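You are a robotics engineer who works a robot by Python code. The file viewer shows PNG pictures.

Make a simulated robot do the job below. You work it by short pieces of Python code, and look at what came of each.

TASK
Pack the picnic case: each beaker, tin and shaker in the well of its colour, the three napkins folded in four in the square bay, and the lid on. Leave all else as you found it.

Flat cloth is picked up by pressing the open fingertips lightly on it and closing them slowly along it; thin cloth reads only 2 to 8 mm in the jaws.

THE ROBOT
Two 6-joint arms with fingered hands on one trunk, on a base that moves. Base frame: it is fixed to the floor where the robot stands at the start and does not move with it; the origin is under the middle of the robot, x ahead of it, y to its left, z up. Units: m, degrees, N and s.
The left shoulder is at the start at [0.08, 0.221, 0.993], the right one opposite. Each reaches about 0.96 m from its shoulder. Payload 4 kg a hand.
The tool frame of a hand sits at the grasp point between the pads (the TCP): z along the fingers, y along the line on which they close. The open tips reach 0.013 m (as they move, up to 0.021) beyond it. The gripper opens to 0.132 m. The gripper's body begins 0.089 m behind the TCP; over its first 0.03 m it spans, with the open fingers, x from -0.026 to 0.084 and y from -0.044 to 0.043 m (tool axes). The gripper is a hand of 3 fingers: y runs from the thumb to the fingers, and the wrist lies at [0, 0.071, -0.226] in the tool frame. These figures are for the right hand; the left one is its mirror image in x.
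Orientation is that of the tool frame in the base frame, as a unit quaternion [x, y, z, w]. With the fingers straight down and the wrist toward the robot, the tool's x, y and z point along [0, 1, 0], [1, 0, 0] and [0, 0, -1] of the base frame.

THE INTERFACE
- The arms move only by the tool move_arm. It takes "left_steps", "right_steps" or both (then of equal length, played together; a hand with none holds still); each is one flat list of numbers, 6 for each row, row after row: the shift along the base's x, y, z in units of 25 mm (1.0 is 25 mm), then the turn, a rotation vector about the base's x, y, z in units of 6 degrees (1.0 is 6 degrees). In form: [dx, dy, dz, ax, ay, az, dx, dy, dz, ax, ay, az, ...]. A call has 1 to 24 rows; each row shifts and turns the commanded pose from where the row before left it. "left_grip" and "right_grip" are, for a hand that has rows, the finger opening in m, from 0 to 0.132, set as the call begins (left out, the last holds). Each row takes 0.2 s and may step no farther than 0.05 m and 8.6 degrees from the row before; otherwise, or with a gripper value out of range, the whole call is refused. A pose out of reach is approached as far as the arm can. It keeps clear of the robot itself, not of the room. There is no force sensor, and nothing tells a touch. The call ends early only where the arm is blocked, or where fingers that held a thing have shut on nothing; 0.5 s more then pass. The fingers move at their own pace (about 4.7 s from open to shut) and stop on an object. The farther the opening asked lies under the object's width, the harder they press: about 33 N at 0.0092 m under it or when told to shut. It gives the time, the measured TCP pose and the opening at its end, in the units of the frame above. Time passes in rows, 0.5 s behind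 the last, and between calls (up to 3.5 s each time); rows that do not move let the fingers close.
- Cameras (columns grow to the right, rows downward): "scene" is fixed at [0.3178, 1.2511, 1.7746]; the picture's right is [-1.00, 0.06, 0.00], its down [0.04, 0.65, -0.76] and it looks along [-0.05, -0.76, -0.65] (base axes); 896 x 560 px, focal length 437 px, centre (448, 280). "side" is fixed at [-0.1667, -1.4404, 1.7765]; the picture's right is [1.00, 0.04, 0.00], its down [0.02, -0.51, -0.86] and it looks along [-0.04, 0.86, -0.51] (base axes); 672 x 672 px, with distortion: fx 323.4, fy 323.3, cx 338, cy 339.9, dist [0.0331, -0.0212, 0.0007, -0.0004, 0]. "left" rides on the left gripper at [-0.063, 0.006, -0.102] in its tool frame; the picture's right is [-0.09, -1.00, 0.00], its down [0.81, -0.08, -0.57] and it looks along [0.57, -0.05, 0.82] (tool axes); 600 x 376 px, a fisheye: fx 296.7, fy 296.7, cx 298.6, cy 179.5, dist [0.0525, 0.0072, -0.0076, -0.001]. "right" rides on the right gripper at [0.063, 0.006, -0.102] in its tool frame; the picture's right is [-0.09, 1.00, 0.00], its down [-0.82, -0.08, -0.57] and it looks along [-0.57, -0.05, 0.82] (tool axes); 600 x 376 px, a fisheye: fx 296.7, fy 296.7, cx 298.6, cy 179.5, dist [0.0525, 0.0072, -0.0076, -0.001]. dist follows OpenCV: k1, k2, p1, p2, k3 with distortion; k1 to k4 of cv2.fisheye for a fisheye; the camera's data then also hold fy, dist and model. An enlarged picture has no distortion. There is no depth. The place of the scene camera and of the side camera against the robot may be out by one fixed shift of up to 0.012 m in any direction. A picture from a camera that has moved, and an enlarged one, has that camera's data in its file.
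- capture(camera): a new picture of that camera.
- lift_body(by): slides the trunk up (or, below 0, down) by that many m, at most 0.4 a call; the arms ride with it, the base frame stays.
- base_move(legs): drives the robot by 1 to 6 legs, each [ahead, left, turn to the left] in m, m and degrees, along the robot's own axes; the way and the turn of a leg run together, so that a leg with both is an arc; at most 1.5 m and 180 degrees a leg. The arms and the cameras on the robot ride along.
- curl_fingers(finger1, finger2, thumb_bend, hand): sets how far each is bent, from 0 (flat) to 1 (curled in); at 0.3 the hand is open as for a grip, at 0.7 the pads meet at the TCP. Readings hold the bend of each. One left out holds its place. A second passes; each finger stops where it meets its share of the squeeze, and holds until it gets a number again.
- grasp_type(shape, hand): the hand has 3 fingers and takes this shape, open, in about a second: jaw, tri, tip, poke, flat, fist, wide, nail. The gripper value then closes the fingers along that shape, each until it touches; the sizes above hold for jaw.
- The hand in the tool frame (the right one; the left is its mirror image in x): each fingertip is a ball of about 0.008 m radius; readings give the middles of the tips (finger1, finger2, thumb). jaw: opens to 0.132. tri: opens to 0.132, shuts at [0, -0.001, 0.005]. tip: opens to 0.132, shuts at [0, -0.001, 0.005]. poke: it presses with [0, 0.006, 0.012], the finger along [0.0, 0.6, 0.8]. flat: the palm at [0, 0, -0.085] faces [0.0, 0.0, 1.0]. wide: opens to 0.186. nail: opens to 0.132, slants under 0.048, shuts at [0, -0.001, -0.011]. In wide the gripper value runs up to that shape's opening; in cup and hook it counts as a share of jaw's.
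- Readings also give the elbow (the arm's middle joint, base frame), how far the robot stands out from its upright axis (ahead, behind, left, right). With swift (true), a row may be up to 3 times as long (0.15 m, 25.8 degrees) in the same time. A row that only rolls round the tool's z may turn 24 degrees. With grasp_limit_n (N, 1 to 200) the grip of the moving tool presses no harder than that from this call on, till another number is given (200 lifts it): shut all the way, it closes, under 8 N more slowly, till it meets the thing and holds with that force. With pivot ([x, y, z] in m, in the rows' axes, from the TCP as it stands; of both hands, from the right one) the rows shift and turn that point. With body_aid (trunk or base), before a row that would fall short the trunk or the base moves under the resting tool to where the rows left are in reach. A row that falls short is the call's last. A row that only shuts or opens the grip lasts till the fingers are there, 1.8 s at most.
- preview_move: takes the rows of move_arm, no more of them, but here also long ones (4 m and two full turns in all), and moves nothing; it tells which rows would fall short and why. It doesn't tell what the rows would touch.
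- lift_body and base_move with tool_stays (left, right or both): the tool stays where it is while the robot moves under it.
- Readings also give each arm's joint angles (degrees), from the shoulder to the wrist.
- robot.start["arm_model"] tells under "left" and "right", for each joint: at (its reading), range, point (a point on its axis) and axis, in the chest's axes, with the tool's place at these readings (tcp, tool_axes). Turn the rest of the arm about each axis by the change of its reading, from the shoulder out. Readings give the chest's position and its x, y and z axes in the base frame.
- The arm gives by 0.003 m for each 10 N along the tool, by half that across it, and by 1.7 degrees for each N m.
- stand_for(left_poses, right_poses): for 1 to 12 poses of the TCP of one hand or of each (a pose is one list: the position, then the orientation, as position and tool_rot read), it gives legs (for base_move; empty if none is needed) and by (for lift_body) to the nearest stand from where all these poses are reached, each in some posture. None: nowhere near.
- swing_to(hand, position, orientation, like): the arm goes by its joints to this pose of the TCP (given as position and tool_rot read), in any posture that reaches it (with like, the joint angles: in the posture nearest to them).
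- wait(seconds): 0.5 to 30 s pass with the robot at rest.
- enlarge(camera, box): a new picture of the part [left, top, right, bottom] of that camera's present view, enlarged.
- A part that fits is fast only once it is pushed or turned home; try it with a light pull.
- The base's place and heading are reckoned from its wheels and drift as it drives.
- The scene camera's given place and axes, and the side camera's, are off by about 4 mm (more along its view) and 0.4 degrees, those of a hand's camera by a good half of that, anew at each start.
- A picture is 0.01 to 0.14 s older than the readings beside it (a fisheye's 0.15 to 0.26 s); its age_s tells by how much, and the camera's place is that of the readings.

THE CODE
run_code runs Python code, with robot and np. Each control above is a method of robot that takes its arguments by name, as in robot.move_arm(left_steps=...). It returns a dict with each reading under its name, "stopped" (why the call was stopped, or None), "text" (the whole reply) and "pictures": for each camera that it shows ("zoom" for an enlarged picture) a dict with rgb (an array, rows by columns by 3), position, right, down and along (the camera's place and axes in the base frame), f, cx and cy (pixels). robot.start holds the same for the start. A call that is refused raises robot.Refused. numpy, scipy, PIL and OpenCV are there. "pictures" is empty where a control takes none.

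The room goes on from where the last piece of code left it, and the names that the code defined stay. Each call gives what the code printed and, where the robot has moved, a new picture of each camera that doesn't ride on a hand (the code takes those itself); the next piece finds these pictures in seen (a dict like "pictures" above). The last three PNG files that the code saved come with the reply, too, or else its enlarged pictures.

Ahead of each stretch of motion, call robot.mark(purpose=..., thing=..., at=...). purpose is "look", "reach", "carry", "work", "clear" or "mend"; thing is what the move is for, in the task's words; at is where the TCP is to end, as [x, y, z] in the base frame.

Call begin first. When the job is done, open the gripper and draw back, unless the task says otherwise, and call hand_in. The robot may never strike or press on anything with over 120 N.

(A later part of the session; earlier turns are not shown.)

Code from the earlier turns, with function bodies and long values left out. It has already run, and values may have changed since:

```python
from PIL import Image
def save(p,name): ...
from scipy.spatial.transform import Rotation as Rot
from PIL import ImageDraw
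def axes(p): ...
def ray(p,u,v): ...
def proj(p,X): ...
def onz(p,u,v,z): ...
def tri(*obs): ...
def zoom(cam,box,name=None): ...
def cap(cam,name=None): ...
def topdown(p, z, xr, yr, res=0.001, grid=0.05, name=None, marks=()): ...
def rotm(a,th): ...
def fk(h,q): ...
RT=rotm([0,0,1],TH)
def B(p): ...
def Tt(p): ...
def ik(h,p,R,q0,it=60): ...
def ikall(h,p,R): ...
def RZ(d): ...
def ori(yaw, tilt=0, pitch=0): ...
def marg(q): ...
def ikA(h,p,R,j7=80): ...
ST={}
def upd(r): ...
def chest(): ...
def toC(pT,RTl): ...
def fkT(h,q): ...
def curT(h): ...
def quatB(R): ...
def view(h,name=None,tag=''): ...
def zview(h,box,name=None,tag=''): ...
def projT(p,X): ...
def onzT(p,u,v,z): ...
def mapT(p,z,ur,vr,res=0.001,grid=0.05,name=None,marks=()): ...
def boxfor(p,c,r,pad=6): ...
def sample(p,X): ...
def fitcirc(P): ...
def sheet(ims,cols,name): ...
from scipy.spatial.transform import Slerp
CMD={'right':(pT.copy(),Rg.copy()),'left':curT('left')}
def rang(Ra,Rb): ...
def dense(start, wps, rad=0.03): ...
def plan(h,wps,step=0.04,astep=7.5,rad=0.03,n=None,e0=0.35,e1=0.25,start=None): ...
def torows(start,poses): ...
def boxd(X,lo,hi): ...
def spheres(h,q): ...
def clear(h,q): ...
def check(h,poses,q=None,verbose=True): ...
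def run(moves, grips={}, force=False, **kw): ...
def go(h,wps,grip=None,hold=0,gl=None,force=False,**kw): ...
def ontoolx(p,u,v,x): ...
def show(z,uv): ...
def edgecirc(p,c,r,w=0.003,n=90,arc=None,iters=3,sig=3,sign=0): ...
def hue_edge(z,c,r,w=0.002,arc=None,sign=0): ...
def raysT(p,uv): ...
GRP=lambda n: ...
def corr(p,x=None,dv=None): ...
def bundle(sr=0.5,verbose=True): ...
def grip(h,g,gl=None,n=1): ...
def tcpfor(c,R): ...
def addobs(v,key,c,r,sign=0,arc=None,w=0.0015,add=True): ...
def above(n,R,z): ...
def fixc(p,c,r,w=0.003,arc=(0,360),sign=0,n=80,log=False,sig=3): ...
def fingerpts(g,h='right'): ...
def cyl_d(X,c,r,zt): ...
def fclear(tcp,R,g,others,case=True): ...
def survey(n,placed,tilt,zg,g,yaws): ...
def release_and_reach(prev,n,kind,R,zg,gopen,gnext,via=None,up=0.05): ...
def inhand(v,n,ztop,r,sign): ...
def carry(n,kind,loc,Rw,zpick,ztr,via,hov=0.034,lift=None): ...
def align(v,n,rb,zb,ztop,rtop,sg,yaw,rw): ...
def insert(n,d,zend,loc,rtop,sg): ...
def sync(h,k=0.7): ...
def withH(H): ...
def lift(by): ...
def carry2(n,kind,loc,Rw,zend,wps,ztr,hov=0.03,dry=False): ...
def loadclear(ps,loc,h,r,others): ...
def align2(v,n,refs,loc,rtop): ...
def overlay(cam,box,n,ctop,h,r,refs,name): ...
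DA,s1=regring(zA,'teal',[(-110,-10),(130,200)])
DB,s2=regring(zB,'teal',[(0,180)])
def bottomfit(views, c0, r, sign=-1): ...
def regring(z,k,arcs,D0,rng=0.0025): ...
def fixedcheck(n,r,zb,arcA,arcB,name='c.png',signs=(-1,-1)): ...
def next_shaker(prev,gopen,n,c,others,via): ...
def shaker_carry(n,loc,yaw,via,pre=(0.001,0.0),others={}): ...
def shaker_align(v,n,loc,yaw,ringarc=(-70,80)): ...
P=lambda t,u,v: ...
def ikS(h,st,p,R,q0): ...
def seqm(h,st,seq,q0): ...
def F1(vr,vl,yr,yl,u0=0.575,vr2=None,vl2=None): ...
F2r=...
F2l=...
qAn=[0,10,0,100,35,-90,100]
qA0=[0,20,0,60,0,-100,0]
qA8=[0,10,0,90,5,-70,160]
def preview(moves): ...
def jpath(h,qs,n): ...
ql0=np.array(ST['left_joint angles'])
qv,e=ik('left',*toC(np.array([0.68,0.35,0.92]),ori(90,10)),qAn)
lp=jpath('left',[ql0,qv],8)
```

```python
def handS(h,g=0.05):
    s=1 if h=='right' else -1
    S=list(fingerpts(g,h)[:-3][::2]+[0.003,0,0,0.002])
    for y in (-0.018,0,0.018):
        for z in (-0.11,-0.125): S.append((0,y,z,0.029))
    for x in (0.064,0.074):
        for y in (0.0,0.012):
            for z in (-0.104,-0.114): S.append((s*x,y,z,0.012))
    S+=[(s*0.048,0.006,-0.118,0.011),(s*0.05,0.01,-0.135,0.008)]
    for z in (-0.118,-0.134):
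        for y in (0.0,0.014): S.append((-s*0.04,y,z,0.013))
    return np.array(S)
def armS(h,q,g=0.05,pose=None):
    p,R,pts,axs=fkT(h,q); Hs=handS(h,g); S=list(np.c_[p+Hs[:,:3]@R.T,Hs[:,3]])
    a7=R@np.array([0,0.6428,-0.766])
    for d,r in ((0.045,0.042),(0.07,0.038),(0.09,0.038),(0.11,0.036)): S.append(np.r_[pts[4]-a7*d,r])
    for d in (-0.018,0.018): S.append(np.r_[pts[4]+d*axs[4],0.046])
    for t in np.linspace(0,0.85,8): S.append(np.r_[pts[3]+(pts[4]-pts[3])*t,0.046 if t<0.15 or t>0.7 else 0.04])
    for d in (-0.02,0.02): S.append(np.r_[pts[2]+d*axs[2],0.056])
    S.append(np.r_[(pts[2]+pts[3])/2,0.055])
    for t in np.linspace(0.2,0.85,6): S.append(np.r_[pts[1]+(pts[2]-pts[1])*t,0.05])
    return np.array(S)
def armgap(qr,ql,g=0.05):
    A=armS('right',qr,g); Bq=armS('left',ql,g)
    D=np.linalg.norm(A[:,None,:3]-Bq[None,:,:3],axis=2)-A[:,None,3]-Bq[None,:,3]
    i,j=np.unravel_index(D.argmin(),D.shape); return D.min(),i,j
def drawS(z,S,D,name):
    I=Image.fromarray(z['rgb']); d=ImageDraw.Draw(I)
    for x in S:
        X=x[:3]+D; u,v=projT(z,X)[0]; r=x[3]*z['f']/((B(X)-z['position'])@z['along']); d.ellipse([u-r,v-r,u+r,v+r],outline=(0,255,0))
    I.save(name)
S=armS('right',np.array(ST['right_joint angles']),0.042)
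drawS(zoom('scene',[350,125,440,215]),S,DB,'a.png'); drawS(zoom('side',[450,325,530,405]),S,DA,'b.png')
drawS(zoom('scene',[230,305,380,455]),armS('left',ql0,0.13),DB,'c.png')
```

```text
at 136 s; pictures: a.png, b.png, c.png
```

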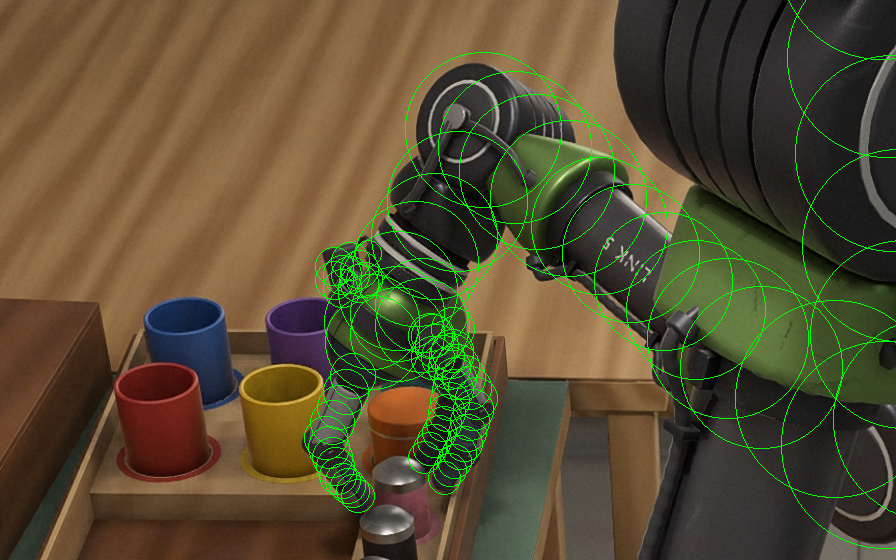

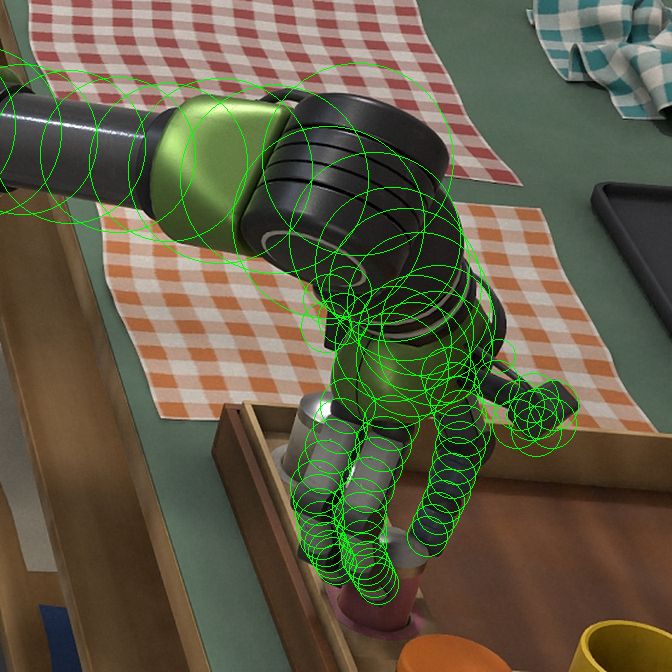

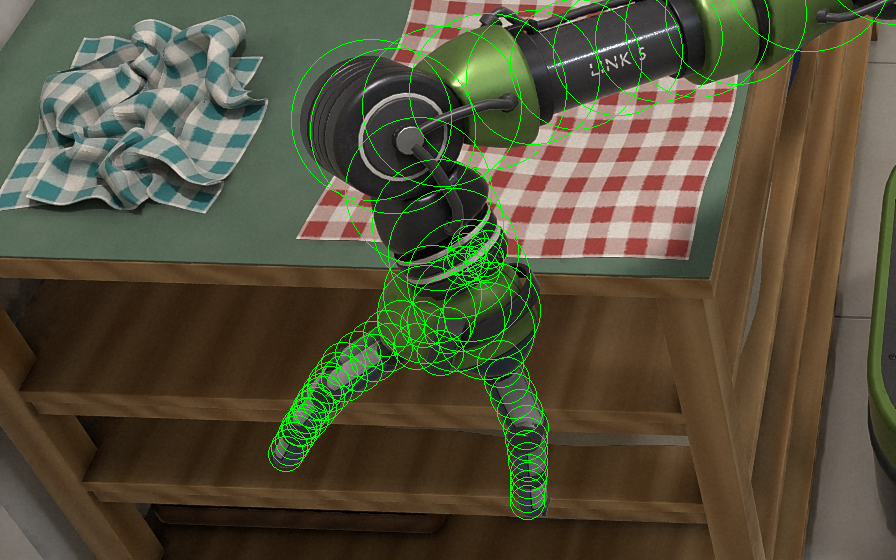

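```python
def handS(h,g=0.05):
    s=1 if h=='right' else -1
    S=list(fingerpts(g,h)[:-3][::2]+[0.003,0,0,0.002])
    for y in (-0.016,0,0.018):
        for z in (-0.11,-0.128): S.append((0,y,z,0.03))
    for x in (0.065,0.076):
        for y in (0.001,0.011):
            for z in (-0.106,-0.118): S.append((s*x,y,z,0.012))
    S+=[(s*0.048,0.006,-0.118,0.011),(s*0.05,0.01,-0.135,0.008)]
    for z in (-0.118,-0.134):
        for y in (0.0,0.014): S.append((-s*0.04,y,z,0.013))
    return np.array(S)
SAVE={k:ST[k] for k in ('chest position','chest axes')}
def setstand(u,v,H,hd=0):
    ST['chest position']=list(B([u,v,H])); ST['chest axes']=(RT@RZ(hd)).T.tolist()
def restore(): ST.update(SAVE)
def D2(a): return np.array([np.cos(np.radians(a)),np.sin(np.radians(a)),0.])
def pair(c,rho,s,far,lean=0,tn=0,tf=0,tw=(0,0)):
    # line through c along rho (near -> far); lean>0: wrists lean toward rho+90; tn/tf: wrists tilt outward along the line
    out={}; L=rotm(D2(rho),-np.radians(lean))
    for h,y0,t_ in (('right',-90,tw[0]),('left',90,tw[1])):
        sg=1 if h==far else -1; R=ori(y0+rho+t_)
        R=rotm(D2(rho+90),np.radians(sg*(tf if sg>0 else tn)))@R
        out[h]=(np.array(c,float)+sg*s/2*D2(rho),L@R)
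    return out
print(pair([0,0,0],0,0.2,'left',20,10,10))
SEED={'right':[0,10,0,100,-140,90,-80],'left':qAn}
def evalseq(seq):
    q=dict(SEED); out=[]
    for P_ in seq:
        m=[]
        for h in ('right','left'):
            q2,e=ik(h,*toC(*P_[h]),q[h],40); m.append(int(marg(q2)) if e<1e-3 else -1)
            if e<1e-3: q[h]=q2
        out.append((m[0],m[1],int(armgap(q['right'],q['left'])[0]*1000)))
    return out
for bu,bv,H in [(0.125,0.15,1.40),(0.125,0.05,1.44),(0.06,0.05,1.42),(0.06,0.15,1.42)]:
    setstand(bu,bv,H); print((bu,bv,H))
    for far,sg in (('left',1),('right',-1)):
        s1=[pair([0.572,0.085,0.81],0,0.242,far),pair([0.572,0.085,0.90],0,0.242,far),pair([0.62,0.08,0.95],sg*30,0.242,far,sg*10),pair([0.66,0.06,0.94],sg*65,0.242,far,sg*25,tw=(-sg*15,-sg*15)),pair([0.54,0.1,0.825],sg*65,0.242,far,sg*25,tw=(-sg*15,-sg*15))]
        print('  F1 far',far,evalseq(s1))
    for far in ('left','right'):
        for rho in (-25,0,25):
            print('  F2 far',far,rho,evalseq([pair([0.60,0.08,0.812],rho,0.115,far,0,8,8),pair([0.61,0.05,0.97],rho*0.7,0.115,far,0,10,8)]),end=' ')
        print('bay',evalseq([pair([0.62,-0.26,0.97],0,0.115,far,0,12,6),pair([0.62,-0.14,0.84],0,0.115,far,0,12,6)]))
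restore()
```

```text
{'right': (array([-0.1,  0. ,  0. ]), array([[ 0.9848,  0.    ,  0.1736],
       [ 0.0594, -0.9397, -0.3368],
       [ 0.1632,  0.342 , -0.9254]])), 'left': (array([0.1, 0. , 0. ]), array([[-0.9848,  0.    , -0.1736],
       [ 0.0594,  0.9397, -0.3368],
       [ 0.1632, -0.342 , -0.9254]]))}
(0.125, 0.15, 1.4)
  F1 far left [(21, 40, 101), (18, 28, 78), (-1, 32, 120), (-1, 21, 110), (0, 35, 108)]
  F1 far right [(23, 40, 50), (17, 27, 23), (25, -1, 67), (29, -1, 106), (36, 14, 108)]
  F2 far left -25 [(6, 24, 7), (11, 11, 10)]   F2 far left 0 [(21, 35, 7), (10, 18, 10)]   F2 far left 25 [(13, 36, 7), (-1, 24, 29)] bay [(-1, -1, 180), (8, -1, 302)]
  F2 far right -25 [(21, 27, 7), (9, 15, 10)]   F2 far right 0 [(22, 45, 7), (2, 25, -2)]   F2 far right 25 [(11, 19, -3), (-1, 21, -25)] bay [(-1, 27, 30), (5, 36, -26)]
(0.125, 0.05, 1.44)
  F1 far left [(17, 37, 78), (15, 25, 45), (0, 36, 101), (-1, 41, 84), (1, 44, 108)]
  F1 far right [(23, 40, 101), (21, 25, 75), (20, -1, 121), (20, -1, 146), (23, 16, 108)]
  F2 far left -25 [(-1, 20, 56), (2, 6, -1)]   F2 far left 0 [(17, 31, 7), (15, 14, 10)]   F2 far left 25 [(24, 43, 7), (12, 21, 10)] bay [(-1, 11, -48), (25, 29, 10)]
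  F2 far right -25 [(20, 23, 7), (20, 12, 10)]   F2 far right 0 [(24, 43, 7), (14, 24, 10)]   F2 far right 25 [(23, 36, 7), (6, 27, 0)] bay [(-1, 31, -22), (16, 45, 10)]
(0.06, 0.05, 1.42)
  F1 far left [(19, 39, 82), (17, 26, 46), (-1, 37, 86), (-1, 40, 95), (1, 48, 108)]
  F1 far right [(24, 33, 100), (21, 21, 74), (21, -1, 119), (20, -1, 146), (22, 11, 108)]
  F2 far left -25 [(1, 25, 7), (5, 8, 2)]   F2 far left 0 [(18, 33, 7), (17, 15, 10)]   F2 far left 25 [(24, 43, 7), (10, 22, 10)] bay [(-1, -1, 180), (23, -1, 245)]
  F2 far right -25 [(21, 20, 7), (21, 10, 10)]   F2 far right 0 [(25, 38, 7), (15, 21, 10)]   F2 far right 25 [(-1, 40, 84), (8, 30, 2)] bay [(-1, 37, -33), (19, 50, 10)]
(0.06, 0.15, 1.42)
  F1 far left [(22, 31, 101), (18, 35, 85), (-1, 39, 124), (-1, 27, 110), (0, 42, 108)]
  F1 far right [(24, 42, 71), (23, 29, 34), (26, 0, 101), (30, 1, 108), (37, 15, 108)]
  F2 far left -25 [(9, -1, 125), (13, 19, 10)]   F2 far left 0 [(22, 32, 7), (13, 25, 10)]   F2 far left 25 [(16, 44, 7), (1, 31, 10)] bay [(-1, -1, 180), (14, -1, 313)]
  F2 far right -25 [(23, 29, 7), (15, 18, 10)]   F2 far right 0 [(24, 47, 7), (8, 28, 6)]   F2 far right 25 [(20, 27, 6), (0, 27, -30)] bay [(-1, 26, 15), (15, 46, -11)]
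at 136 s; pictures: none, as the robot has not moved
```

```python
def seqO(vc):
    far='right'
    return [pair([0.572,vc,0.81],0,0.242,far),pair([0.575,vc,0.89],-3,0.242,far,0,12,-5),pair([0.62,0.08,0.95],-35,0.242,far,-14,14,-5,tw=(3,5)),pair([0.675,0.08,0.94],-70,0.242,far,-28,5,0,tw=(10,5)),pair([0.55,0.05,0.825],-70,0.242,far,-30,0,0,tw=(10,0)),
      pair([0.60,0.07,0.812],20,0.115,far,0,9,7),pair([0.61,0.03,0.98],5,0.115,far,0,24,-6),pair([0.62,-0.26,0.97],0,0.115,far,0,24,-6),pair([0.62,-0.21,0.90],0,0.115,far,20,20,-2),pair([0.62,-0.15,0.865],0,0.115,far,40,14,3)]
for bu in (0.125,0.07):
  for bv in (0.1,0.04,-0.03):
    for H in (1.42,1.47):
        setstand(bu,bv,H); print((bu,bv,H),' '.join('%d/%d/%d'%x for x in evalseq(seqO(0.085))))
restore()
```

```text
(0.125, 0.1, 1.42) 23/39/78 20/22/62 22/8/118 15/-1/129 40/11/101 20/32/6 10/25/3 -1/28/-31 5/43/-29 -1/64/68
(0.125, 0.1, 1.47) 24/48/97 20/30/77 24/15/118 21/1/112 45/19/101 23/35/6 16/31/9 0/28/-62 4/50/-9 -1/64/72
(0.125, 0.04, 1.42) 22/36/100 18/19/89 17/3/118 4/-1/129 28/10/101 24/41/6 15/19/9 -1/31/-36 4/47/-16 -1/59/72
(0.125, 0.04, 1.47) 25/43/101 19/27/101 19/10/118 8/-1/129 46/18/101 25/45/6 21/25/9 3/32/-44 4/55/5 -1/67/72
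(0.125, -0.03, 1.42) 22/27/101 16/17/113 11/-1/151 -1/-1/151 -1/9/173 25/39/6 19/14/9 2/35/-33 4/46/1 -1/54/72
(0.125, -0.03, 1.47) 26/34/101 17/25/113 14/3/118 -1/-1/118 -1/17/172 8/48/6 -1/20/7 -1/36/-7 -1/54/-1 -1/61/66
(0.07, 0.1, 1.42) 24/38/86 20/29/64 23/6/118 16/-1/129 42/10/101 23/38/6 12/32/5 -1/34/-42 4/52/-16 -1/69/72
(0.07, 0.1, 1.47) 27/45/101 21/36/82 25/14/118 22/3/112 53/18/101 -1/41/37 18/38/9 5/35/-48 4/57/1 -1/56/72
(0.07, 0.04, 1.42) 24/33/100 19/25/89 19/2/118 7/-1/129 28/9/101 24/46/6 17/26/9 2/37/-44 4/55/-5 -1/66/72
(0.07, 0.04, 1.47) -1/39/179 20/33/105 21/9/118 12/1/112 46/17/101 -1/50/37 22/32/9 7/38/-32 4/62/10 -1/64/72
(0.07, -0.03, 1.42) 20/25/101 17/23/113 14/-1/151 -1/-1/151 -1/8/172 -1/47/100 19/22/9 5/41/-25 4/54/10 -1/58/72
(0.07, -0.03, 1.47) -1/32/234 20/29/113 17/3/118 -1/-1/118 11/16/101 -1/55/37 20/28/9 11/42/-13 3/62/10 -1/58/72
at 136 s; pictures: none, as the robot has not moved
```

```python
def seqA(vc):
    far='right'
    return [pair([0.572,vc,0.81],0,0.242,far),pair([0.575,vc,0.89],-3,0.242,far,0,12,-5),pair([0.62,0.08,0.95],-35,0.242,far,-16,14,-5,tw=(3,10)),pair([0.675,0.08,0.935],-72,0.242,far,-30,5,0,tw=(12,15)),pair([0.55,0.05,0.825],-72,0.242,far,-30,0,0,tw=(10,5)),
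      pair([0.60,0.07,0.812],18,0.115,'left',0,9,8),pair([0.62,0.08,0.98],5,0.115,'left',0,26,-7)]
def seqB(tn=26):
    return [pair([0.62,-0.17,0.98],0,0.115,'left',0,tn,18-tn),pair([0.62,-0.26,0.96],0,0.115,'left',0,tn,18-tn),pair([0.62,-0.21,0.90],0,0.115,'left',10,22,-4),pair([0.62,-0.15,0.855],0,0.115,'left',15,14,3)]
for bu,bv,H in [(0.125,0.15,1.44),(0.125,0.15,1.47),(0.125,0.15,1.50)]:
    setstand(bu,bv,H); print((bu,bv,H),' '.join('%d/%d/%d'%x for x in evalseq(seqA(0.085))))
for bu in (0.125,0.09):
  for bv in (-0.02,-0.08,-0.14):
    for H in (1.44,1.47):
        setstand(bu,bv,H); print((bu,bv,H),' '.join('%d/%d/%d'%x for x in evalseq(seqB())))
restore()
```

```text
(0.125, 0.15, 1.44) 23/47/67 21/30/45 28/18/119 28/5/117 44/17/102 24/46/8 17/29/12
(0.125, 0.15, 1.47) 24/50/79 22/34/55 29/23/119 31/10/117 46/22/102 24/50/8 20/33/12
(0.125, 0.15, 1.5) 26/53/87 22/39/67 31/27/119 36/15/117 47/27/102 25/46/8 20/37/12
(0.125, -0.02, 1.44) 15/34/9 15/45/9 14/49/10 5/45/8
(0.125, -0.02, 1.47) 19/38/9 19/48/9 15/53/10 6/49/8
(0.125, -0.08, 1.44) 16/29/9 18/39/9 10/44/10 2/39/8
(0.125, -0.08, 1.47) 18/33/9 22/43/9 11/47/10 3/42/8
(0.125, -0.14, 1.44) 10/24/9 18/34/9 5/38/10 -1/33/73
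(0.125, -0.14, 1.47) 11/28/9 21/38/9 6/41/10 -1/36/73
(0.09, -0.02, 1.44) 20/35/9 16/48/9 14/51/10 6/45/8
(0.09, -0.02, 1.47) 24/39/9 20/48/9 15/47/10 6/35/8
(0.09, -0.08, 1.44) 18/30/10 23/41/9 11/45/10 3/40/8
(0.09, -0.08, 1.47) 18/34/9 26/45/9 11/48/10 3/44/8
(0.09, -0.14, 1.44) 12/25/9 21/35/9 6/39/10 0/34/8
(0.09, -0.14, 1.47) 13/29/9 21/39/9 7/42/10 0/37/8
at 136 s; pictures: none, as the robot has not moved
```

```python
def check2(moves,g=0.05):
    N=max(len(v) for v in moves.values()); Q={}
    for h in ('right','left'):
        if h in moves:
            v=list(moves[h])+[moves[h][-1]]*(N-len(moves[h])); Q[h],E,C=check(h,v)
        else: Q[h]=[np.array(ST[h+'_joint angles'])]*N
    G=[armgap(a,b,g) for a,b in zip(Q['right'],Q['left'])]; k=int(np.argmin([x[0] for x in G]))
    print('arm gap %.3f at row %d'%(G[k][0],k),G[k][1:]); return G[k][0],Q
def plan2(W,step=0.04,astep=7.5,rad=0.03,e0=0.35,e1=0.25,n=None):
    # W: list of {hand:(p,R)}; both hands share the waypoint parameter, so they stay in step
    hs=list(W[0]); K=len(W); T=np.linspace(0,K,K*60+1)
    rads=rad if np.ndim(rad) else [rad]*K
    C={}; 
    for h in hs:
        P=np.array([CMD[h][0]]+[w[h][0] for w in W]); C[h]=(P,Slerp(np.arange(K+1),Rot.from_matrix([CMD[h][1]]+[w[h][1] for w in W])))
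    L=np.max([np.linalg.norm(np.diff(C[h][0],axis=0),axis=1) for h in hs],0)+1e-6
    pts=[(np.eye(K+1)[0])]
    E=np.eye(K+1)
    for i in range(1,K):
        fa=min(0.5,rads[i-1]/L[i-1]); fb=min(0.5,rads[i-1]/L[i]); A=E[i]+(E[i-1]-E[i])*fa; Cc=E[i]+(E[i+1]-E[i])*fb
        pts+=list(np.linspace(pts[-1],A,50)[1:])
        for t in np.linspace(0,1,30)[1:]: pts.append((1-t)**2*A+2*t*(1-t)*E[i]+t*t*Cc)
    pts+=list(np.linspace(pts[-1],E[K],50)[1:]); Wt=np.array(pts); s_=np.clip(Wt@np.arange(K+1),0,K)
    d=np.zeros(len(Wt)-1); X={}
    for h in hs:
        X[h]=Wt@C[h][0]; Rs=C[h][1](s_)
        d=np.maximum(d,np.maximum(np.linalg.norm(np.diff(X[h],axis=0),axis=1)/step,np.degrees((Rs[1:]*Rs[:-1].inv()).magnitude())/astep))
    d+=1e-9; s=np.r_[0,np.cumsum(d)]; sm=(s[1:]+s[:-1])/2
    vel=np.minimum(1,np.minimum(e0+0.55*sm,e1+0.45*(s[-1]-sm))); t=np.r_[0,np.cumsum(d/vel)]
    N=n or max(1,int(np.ceil(t[-1]-1e-6))); ts=np.linspace(0,t[-1],N+1)[1:]
    return {h:[(np.array([np.interp(x,t,X[h][:,k]) for k in range(3)]),C[h][1](np.interp(x,t,s_)).as_matrix()) for x in ts] for h in hs}
def run2(mv,grips={},mingap=0.004,g=0.05,force=False,**kw):
    gp,Q=check2(mv,g)
    if gp<mingap: raise RuntimeError('arms too close')
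    return run(mv,grips,force=force,**kw)
lift(0.08); sync('right'); CMD['left']=curT('left')
PIT=-0.8
print('thumb/finger heights',[(ori(-90,0,PIT)@np.array(t))[2].round(4) for t in [(0,0.033,0.0052),(0,-0.033,0.004)]])
tR=np.array([0.695,0.078,0.875]); tL=np.array([0.449,0.082,0.875])
ql0=np.array(ST['left_joint angles'])
qv,e=ik('left',*toC(np.array([0.55,0.33,0.95]),ori(90,-12)),qAn); print(qv.round(),e)
lp=jpath('left',[ql0,qv],4)
mv=plan2([{'left':lp[0],'right':(CMD['right'][0]+[0.03,0.01,0.005],CMD['right'][1])},{'left':lp[1],'right':(np.array([0.59,-0.17,0.95]),ori(-125,8))},{'left':lp[2],'right':(np.array([0.64,-0.08,0.945]),ori(-110,5))},{'left':lp[3],'right':(np.array([0.68,0.01,0.925]),ori(-97,2))},{'left':(tL,ori(90,0,PIT)),'right':(tR,ori(-90,0,PIT))}],rad=0.08,step=0.048,astep=8.3)
gp,Q=check2(mv); print(preview({h:v[:24] for h,v in mv.items()})['text'])
```

```text
right off [-0.5  0.4 -0.8]
left off [-0.3  0.3 -0.7]
thumb/finger heights [np.float64(-0.0047), np.float64(-0.0045)]
[  5. -11.   0. 118.  41. -98.  89.] 7.713141002475438e-06
right 21 rows err 0.0001 marg 21 shelf/table/wall [0.107 0.147 0.248] q [  -9.   19.   71. -141.   84.  -82.] maxdq 4
left 21 rows err 0.0000 marg 9 shelf/table/wall [0.238 0.147 0.377] q [-42.  -7. 103.  30. -70. 128.] maxdq 10
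arm gap 0.055 at row 20 (np.int64(71), np.int64(67))
every row is in reach
left fingertips at the last pose, as now bent (base frame): [[0.474, 0.106, 0.873], [0.45, 0.109, 0.873], [0.447, -0.041, 0.872]]
right fingertips at the last pose, as now bent (base frame): [[0.708, -0.026, 0.871], [0.684, -0.023, 0.871], [0.703, 0.034, 0.871]]
at 138 s; pictures: scene, side
```

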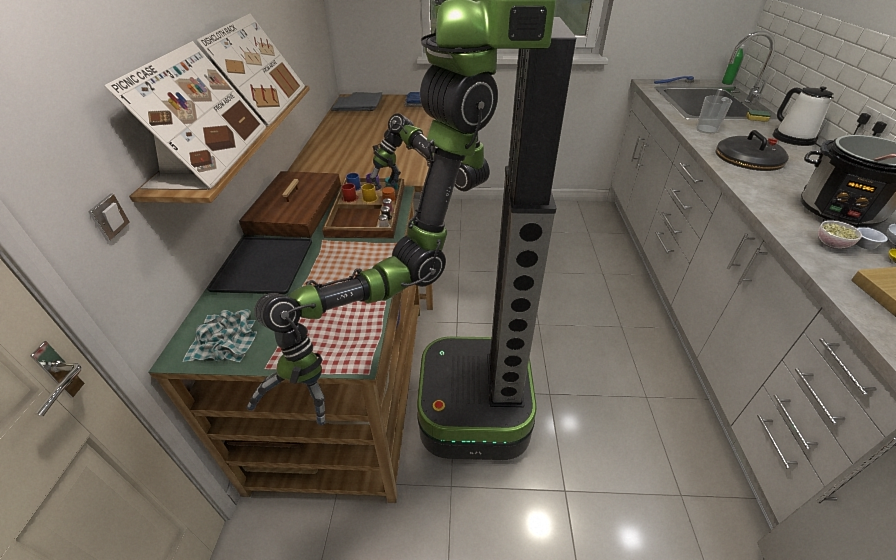

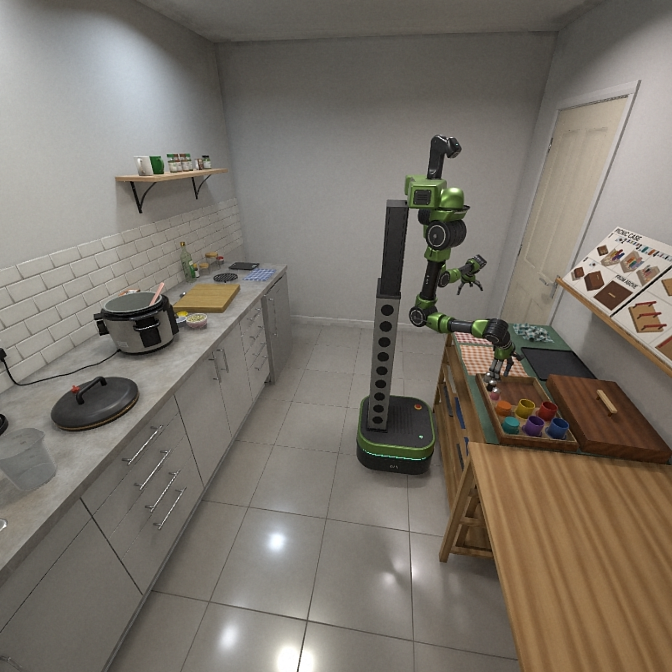

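```python
robot.mark(purpose='reach',thing='orange napkin',at=B([0.695,0.078,0.81]).tolist())
run2(mv,{'right':0.05,'left':0.05})
vr=view('right','a.png','o_hov'); vl=view('left','b.png','o_hov')
print(ST['right_fingertips'],ST['left_fingertips'])
I1=mapT(corr(vr),0.798,(0.38,0.80),(-0.12,0.30),res=0.0006); I2=mapT(corr(vl),0.798,(0.38,0.80),(-0.12,0.30),res=0.0006)
sheet([I1,I2],2,'c.png')
```

```text
right 21 rows err 0.0001 marg 21 shelf/table/wall [0.107 0.147 0.248] q [  -9.   19.   71. -141.   84.  -82.] maxdq 4
left 21 rows err 0.0000 marg 9 shelf/table/wall [0.238 0.147 0.377] q [-42.  -7. 103.  30. -70. 128.] maxdq 10
arm gap 0.055 at row 20 (np.int64(71), np.int64(67))
left 21 rows err 0.0000 marg 9 shelf/table/wall [0.238 0.147 0.377] q [-42.  -7. 103.  30. -70. 128.] maxdq 10
right 21 rows err 0.0001 marg 21 shelf/table/wall [0.107 0.147 0.248] q [  -9.   19.   71. -141.   84.  -82.] maxdq 4
  left at [0.4484 0.0819 0.8765] off [-0.6 -0.1  1.5] 0.2 deg gap 0.0502 H 1.4796
  right at [0.6954 0.0775 0.8754] off [ 0.4 -0.5  0.4] 0.4 deg gap 0.0497 H 1.4796
[[0.0118, 0.0329, 0.0055], [-0.0118, 0.0325, 0.0048], [0.0002, -0.0341, 0.0042]] [[-0.0116, 0.0335, 0.005], [0.0121, 0.0333, 0.0052], [-0.0001, -0.0343, 0.0034]]
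at 144 s; pictures: scene, side, a.png, b.png, c.png
```

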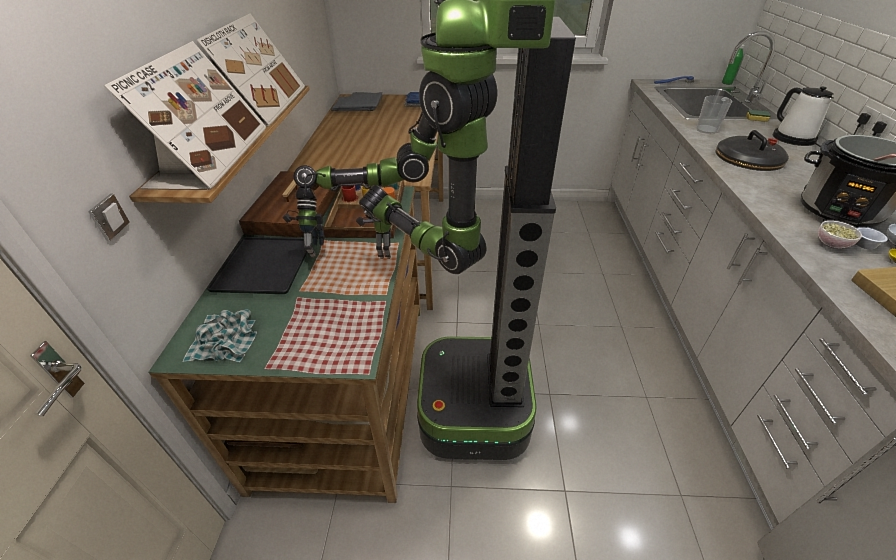

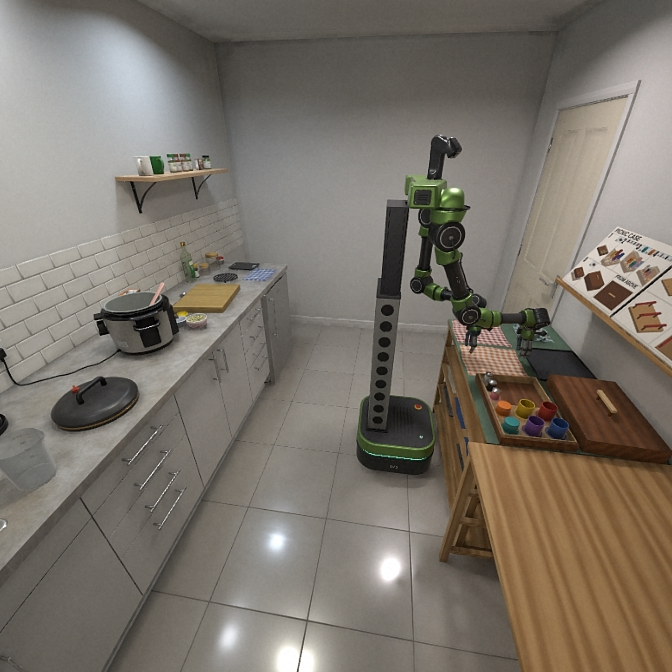

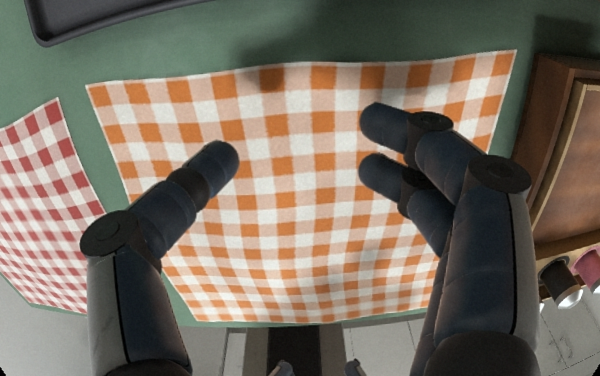

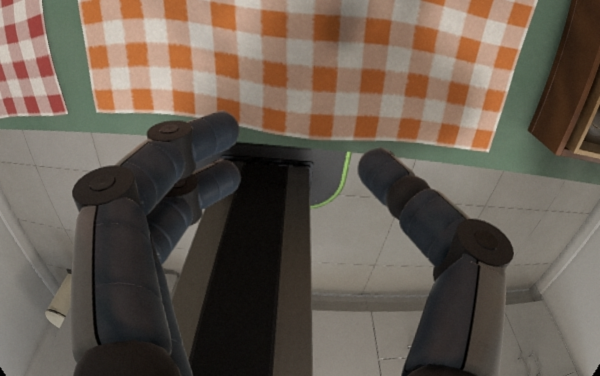

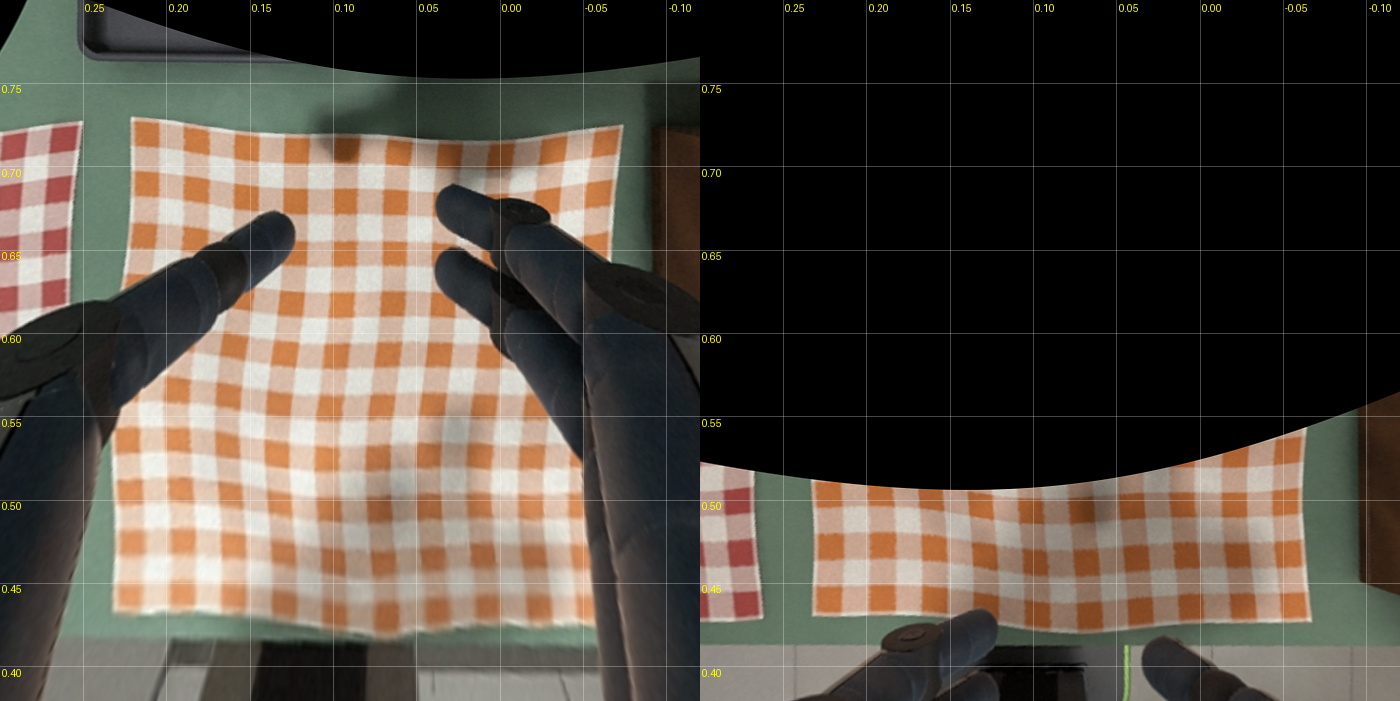

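```python
sync('left'); sync('right')
RR0=ori(-90,0,PIT); RL0=ori(90,0,PIT)
def both(pr,pl,Rr=None,Rl=None): return {'right':(np.array(pr,float),RR0 if Rr is None else Rr),'left':(np.array(pl,float),RL0 if Rl is None else Rl)}
mv=plan2([both([0.696,0.077,0.83],[0.444,0.083,0.83]),both([0.696,0.077,0.811],[0.444,0.083,0.811])],step=0.02,e1=0.12,rad=0.01)
run2(mv)
print(ST['right_fingertips'],ST['left_fingertips'])
vr=view('right','a.png','o_t'); vl=view('left','b.png','o_t')
zoom('scene',[295,235,405,295],'c.png');
```

```text
right 7 rows err 0.0001 marg 23 shelf/table/wall [0.107 0.083 0.247] q [  -9.   21.   57. -140.   75.  -90.] maxdq 4
left 7 rows err 0.0001 marg 45 shelf/table/wall [0.338 0.083 0.495] q [-42.  -7.  93.  33. -61. 122.] maxdq 3
arm gap 0.059 at row 0 (np.int64(71), np.int64(67))
right 7 rows err 0.0001 marg 23 shelf/table/wall [0.107 0.083 0.247] q [  -9.   21.   57. -140.   75.  -90.] maxdq 4
left 7 rows err 0.0001 marg 45 shelf/table/wall [0.338 0.083 0.495] q [-42.  -7.  93.  33. -61. 122.] maxdq 3
  right at [0.6959 0.0773 0.8147] off [-0.1  0.3  3.7] 0.3 deg gap 0.0499 H 1.4799
  left at [0.4444 0.0818 0.8143] off [ 0.4 -1.2  3.3] 0.2 deg gap 0.0504 H 1.4799
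[[0.0118, 0.0329, 0.0055], [-0.0118, 0.0325, 0.0048], [0.0002, -0.0341, 0.0042]] [[-0.0116, 0.0335, 0.005], [0.0121, 0.0333, 0.0052], [-0.0001, -0.0343, 0.0034]]
at 145 s; pictures: scene, side, a.png, b.png, c.png
```

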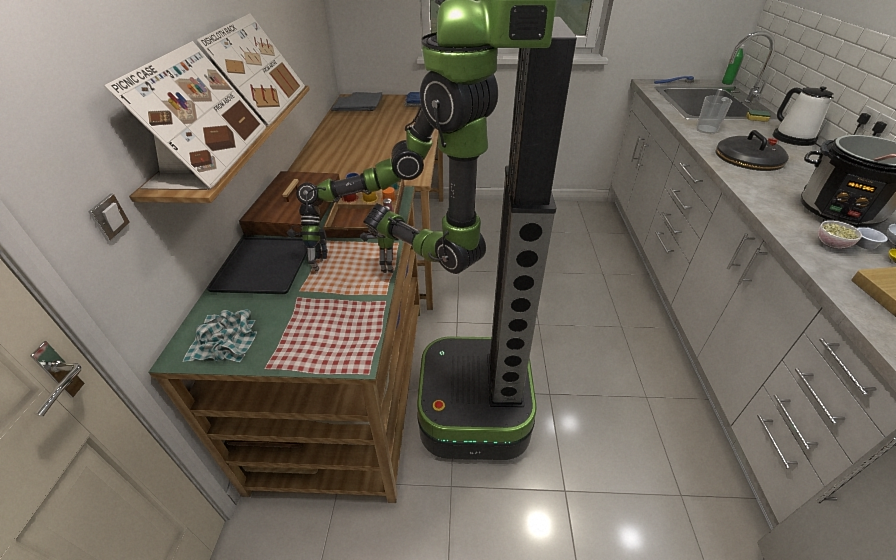

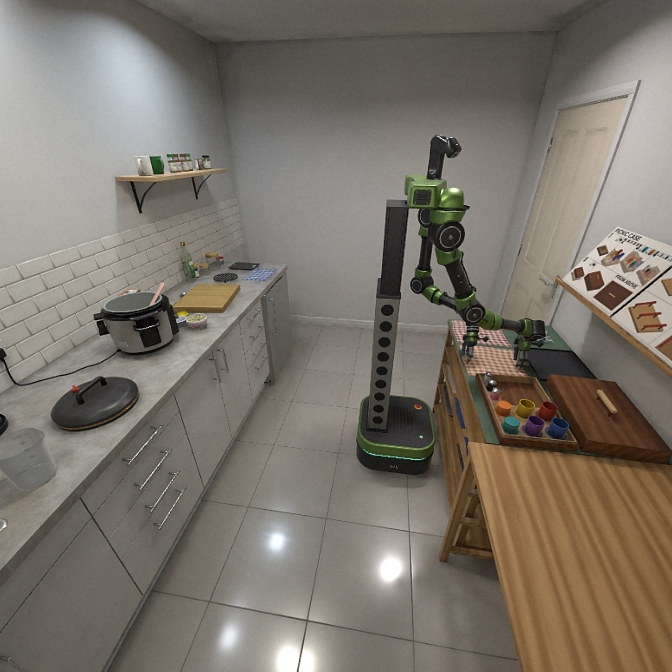

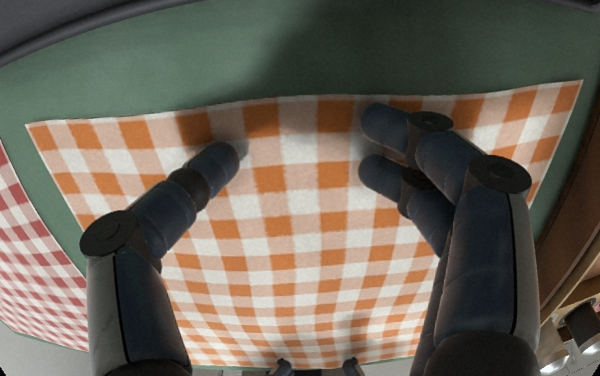

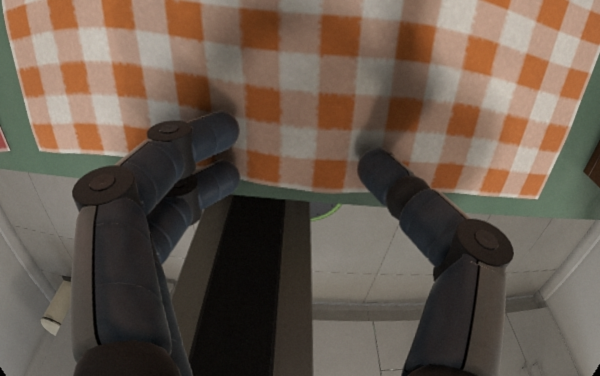

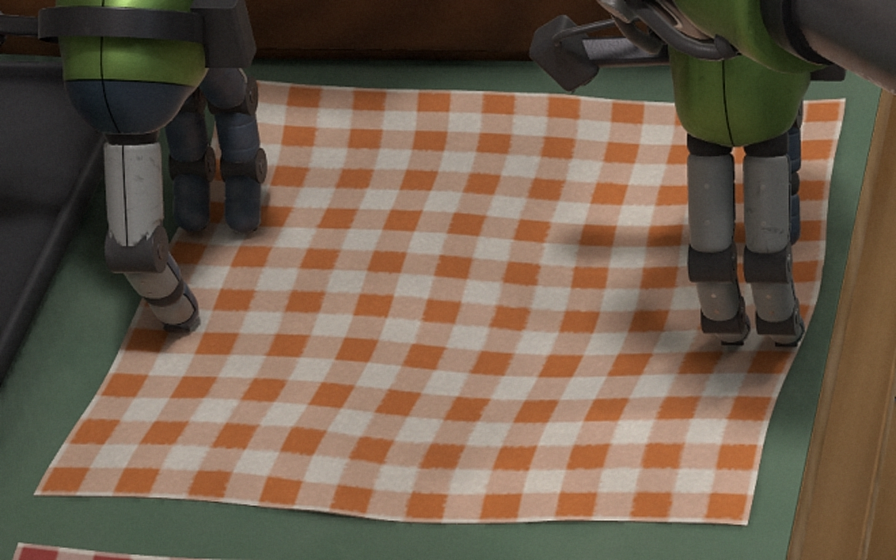

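```python
robot.mark(purpose='work',thing='orange napkin',at=B([0.696,0.077,0.8146]).tolist())
def pinch(hs,dz=0.0,n=10,gl=25):
    mv={h:[(CMD[h][0]+[0,0,dz],CMD[h][1])]*n for h in hs}
    run(mv,{h:0.0 for h in hs},force=True,grasp_limit_n=gl)
    for h in hs: print(h,ST[h+'_fingertips'])
pinch(['right','left'],0.0012)
vr=view('right','a.png','o_p'); vl=view('left','b.png','o_p')
zoom('scene',[295,235,405,295],'c.png');
```

```text
right 10 rows err 0.0001 marg 24 shelf/table/wall [0.114 0.084 0.247] q [  -9.   22.   56. -140.   75.  -90.] maxdq 0
left 10 rows err 0.0000 marg 50 shelf/table/wall [0.359 0.084 0.499] q [-42.  -7.  93.  33. -61. 122.] maxdq 0
STOPPED: stopped in row 10 (right hand): the held thing left the tool; the commanded pose is now the measured one
  right at [0.6967 0.0759 0.8149] off [ 0.7 -1.1  2.7] 0.4 deg gap 0.0011 H 1.4796
  left at [0.4448 0.0805 0.8147] off [ 0.8 -2.5  2.5] 0.3 deg gap 0.0084 H 1.4796
clock: 148.2
left_position: [0.4508, 0.0336, 0.8147]
left_tool_rot: [0.051, 0.999, 0.005, -0.001]
left_finger_gap: 0.0084
left_shape: jaw
left_bend: [0.61, 0.63, 0.7]
left_fingertips: [[-0.0114, 0.0227, 0.0048], [0.0119, 0.0186, 0.0044], [0.0003, -0.0043, 0.0038]]
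left_joint angles: [-42.5, -7.1, 0.0, 93.2, 32.4, -61.5, 122.6]
left_elbow: [0.231, 0.354, 1.103]
right_position: [0.7008, 0.0027, 0.8149]
right_tool_rot: [0.999, -0.054, -0.003, 0.007]
right_finger_gap: 0.0011
right_shape: jaw
right_bend: [0.68, 0.72, 0.68]
right_fingertips: [[0.0116, 0.0108, 0.0049], [-0.0118, 0.0024, 0.0054], [-0.0004, -0.0123, 0.0035]]
right_joint angles: [-8.8, 21.3, 0.0, 57.8, -140.0, 75.8, -89.5]
right_elbow: [0.365, -0.083, 1.144]
left joints allow a turn about the tool's z of: [90.0, -30.0]
right joints allow a turn about the tool's z of: [50.0, -60.0]
trunk travel left (down, up): [-0.732, 0.108]
robot x, y, heading: [0.1345, 0.1372, -5.5]
stands out: [0.66, 0.29, 0.32, 0.3]
chest position: [0.1375, 0.1341, 1.4796]
chest axes: [[0.9953, -0.0965, -0.0013], [0.0965, 0.9953, 0.0004], [0.0012, -0.0005, 1.0]]
stopped in row 10 (right hand): the held thing left the tool; the commanded pose is now the measured one
Traceback (most recent call last):
  File "code59", line 7, in <module>
    pinch(['right','left'],0.0012)
    ~~~~~^^^^^^^^^^^^^^^^^^^^^^^^^
  File "code59", line 5, in pinch
    run(mv,{h:0.0 for h in hs},force=True,grasp_limit_n=gl)
    ~~~^^^^^^^^^^^^^^^^^^^^^^^^^^^^^^^^^^^^^^^^^^^^^^^^^^^^
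  File "code14", line 74, in run
    if r.get('stopped'): print(r['text']); raise RuntimeError('stopped')
                                           ^^^^^^^^^^^^^^^^^^^^^^^^^^^^^
RuntimeError: stopped
at 148 s; pictures: scene, side
```

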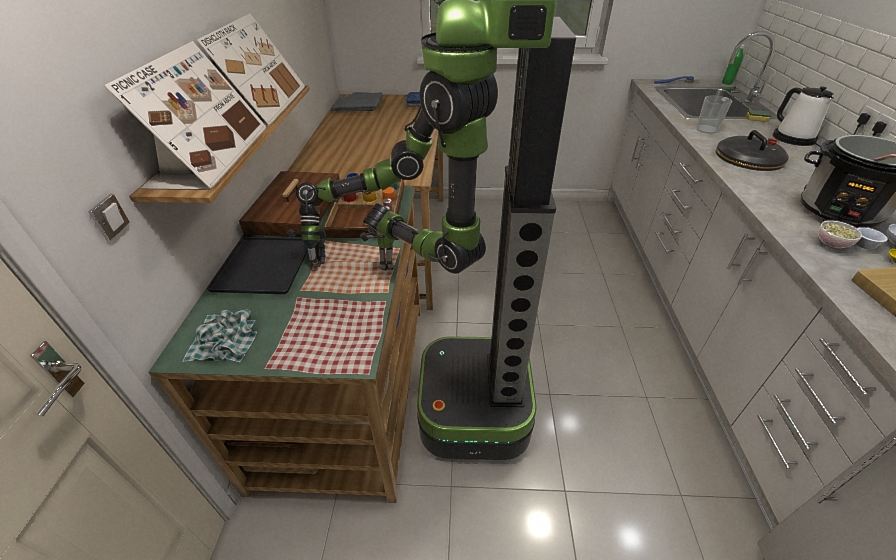

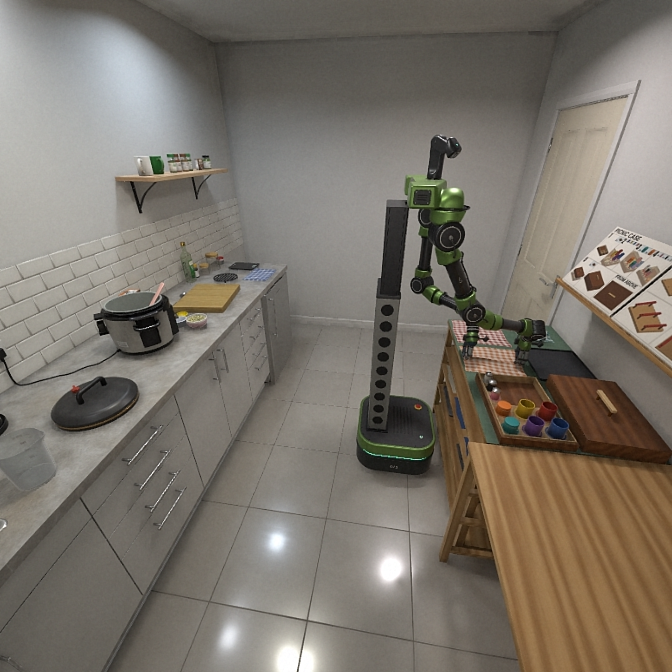

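```python
for h in ('right','left'): CMD[h]=curT(h)
vr=view('right',None,'o_p'); vl=view('left',None,'o_p')
zr=zview('right',[190,40,410,260]); zl=zview('left',[190,40,410,260])
sheet([Image.fromarray(vr['rgb']),Image.fromarray(vl['rgb'])],2,'a.png')
sheet([Image.fromarray(zr['rgb']),Image.fromarray(zl['rgb'])],2,'b.png')
zoom('scene',[295,235,405,295],'c.png');
```

```text
at 149 s; pictures: a.png, b.png, c.png
```

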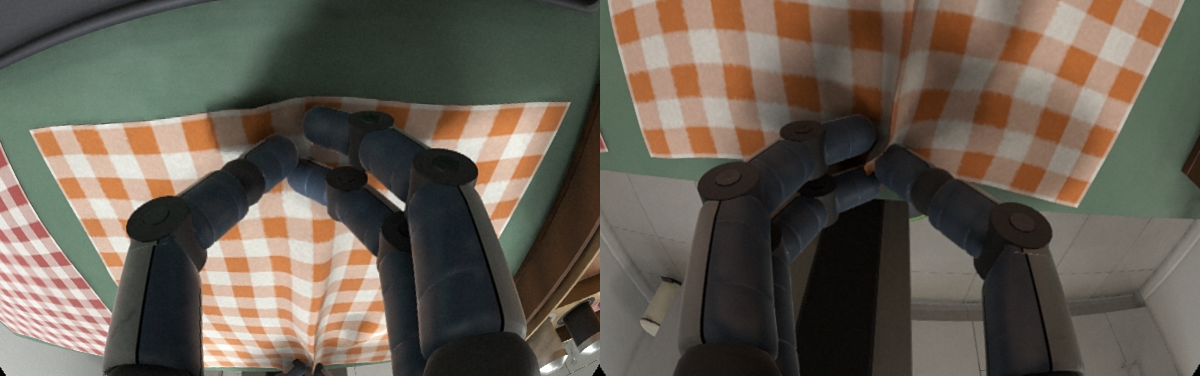

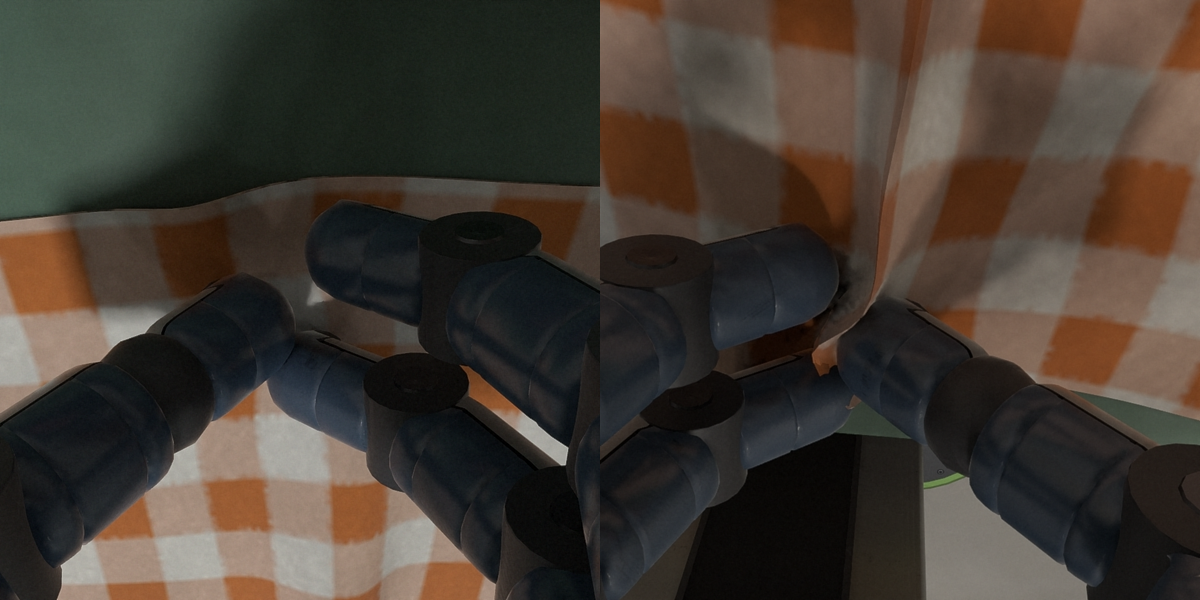

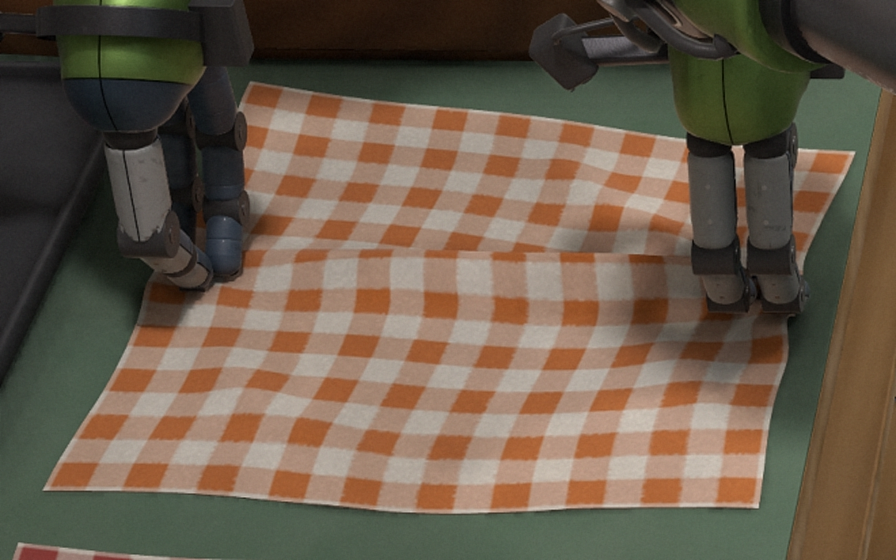

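```python
zview('right',[230,170,410,376],'a.png'); zoom('side',[455,325,545,385],'b.png'); zz=zoom('scene',[300,250,360,290],'c.png')
```

```text
at 149 s; pictures: a.png, b.png, c.png
```

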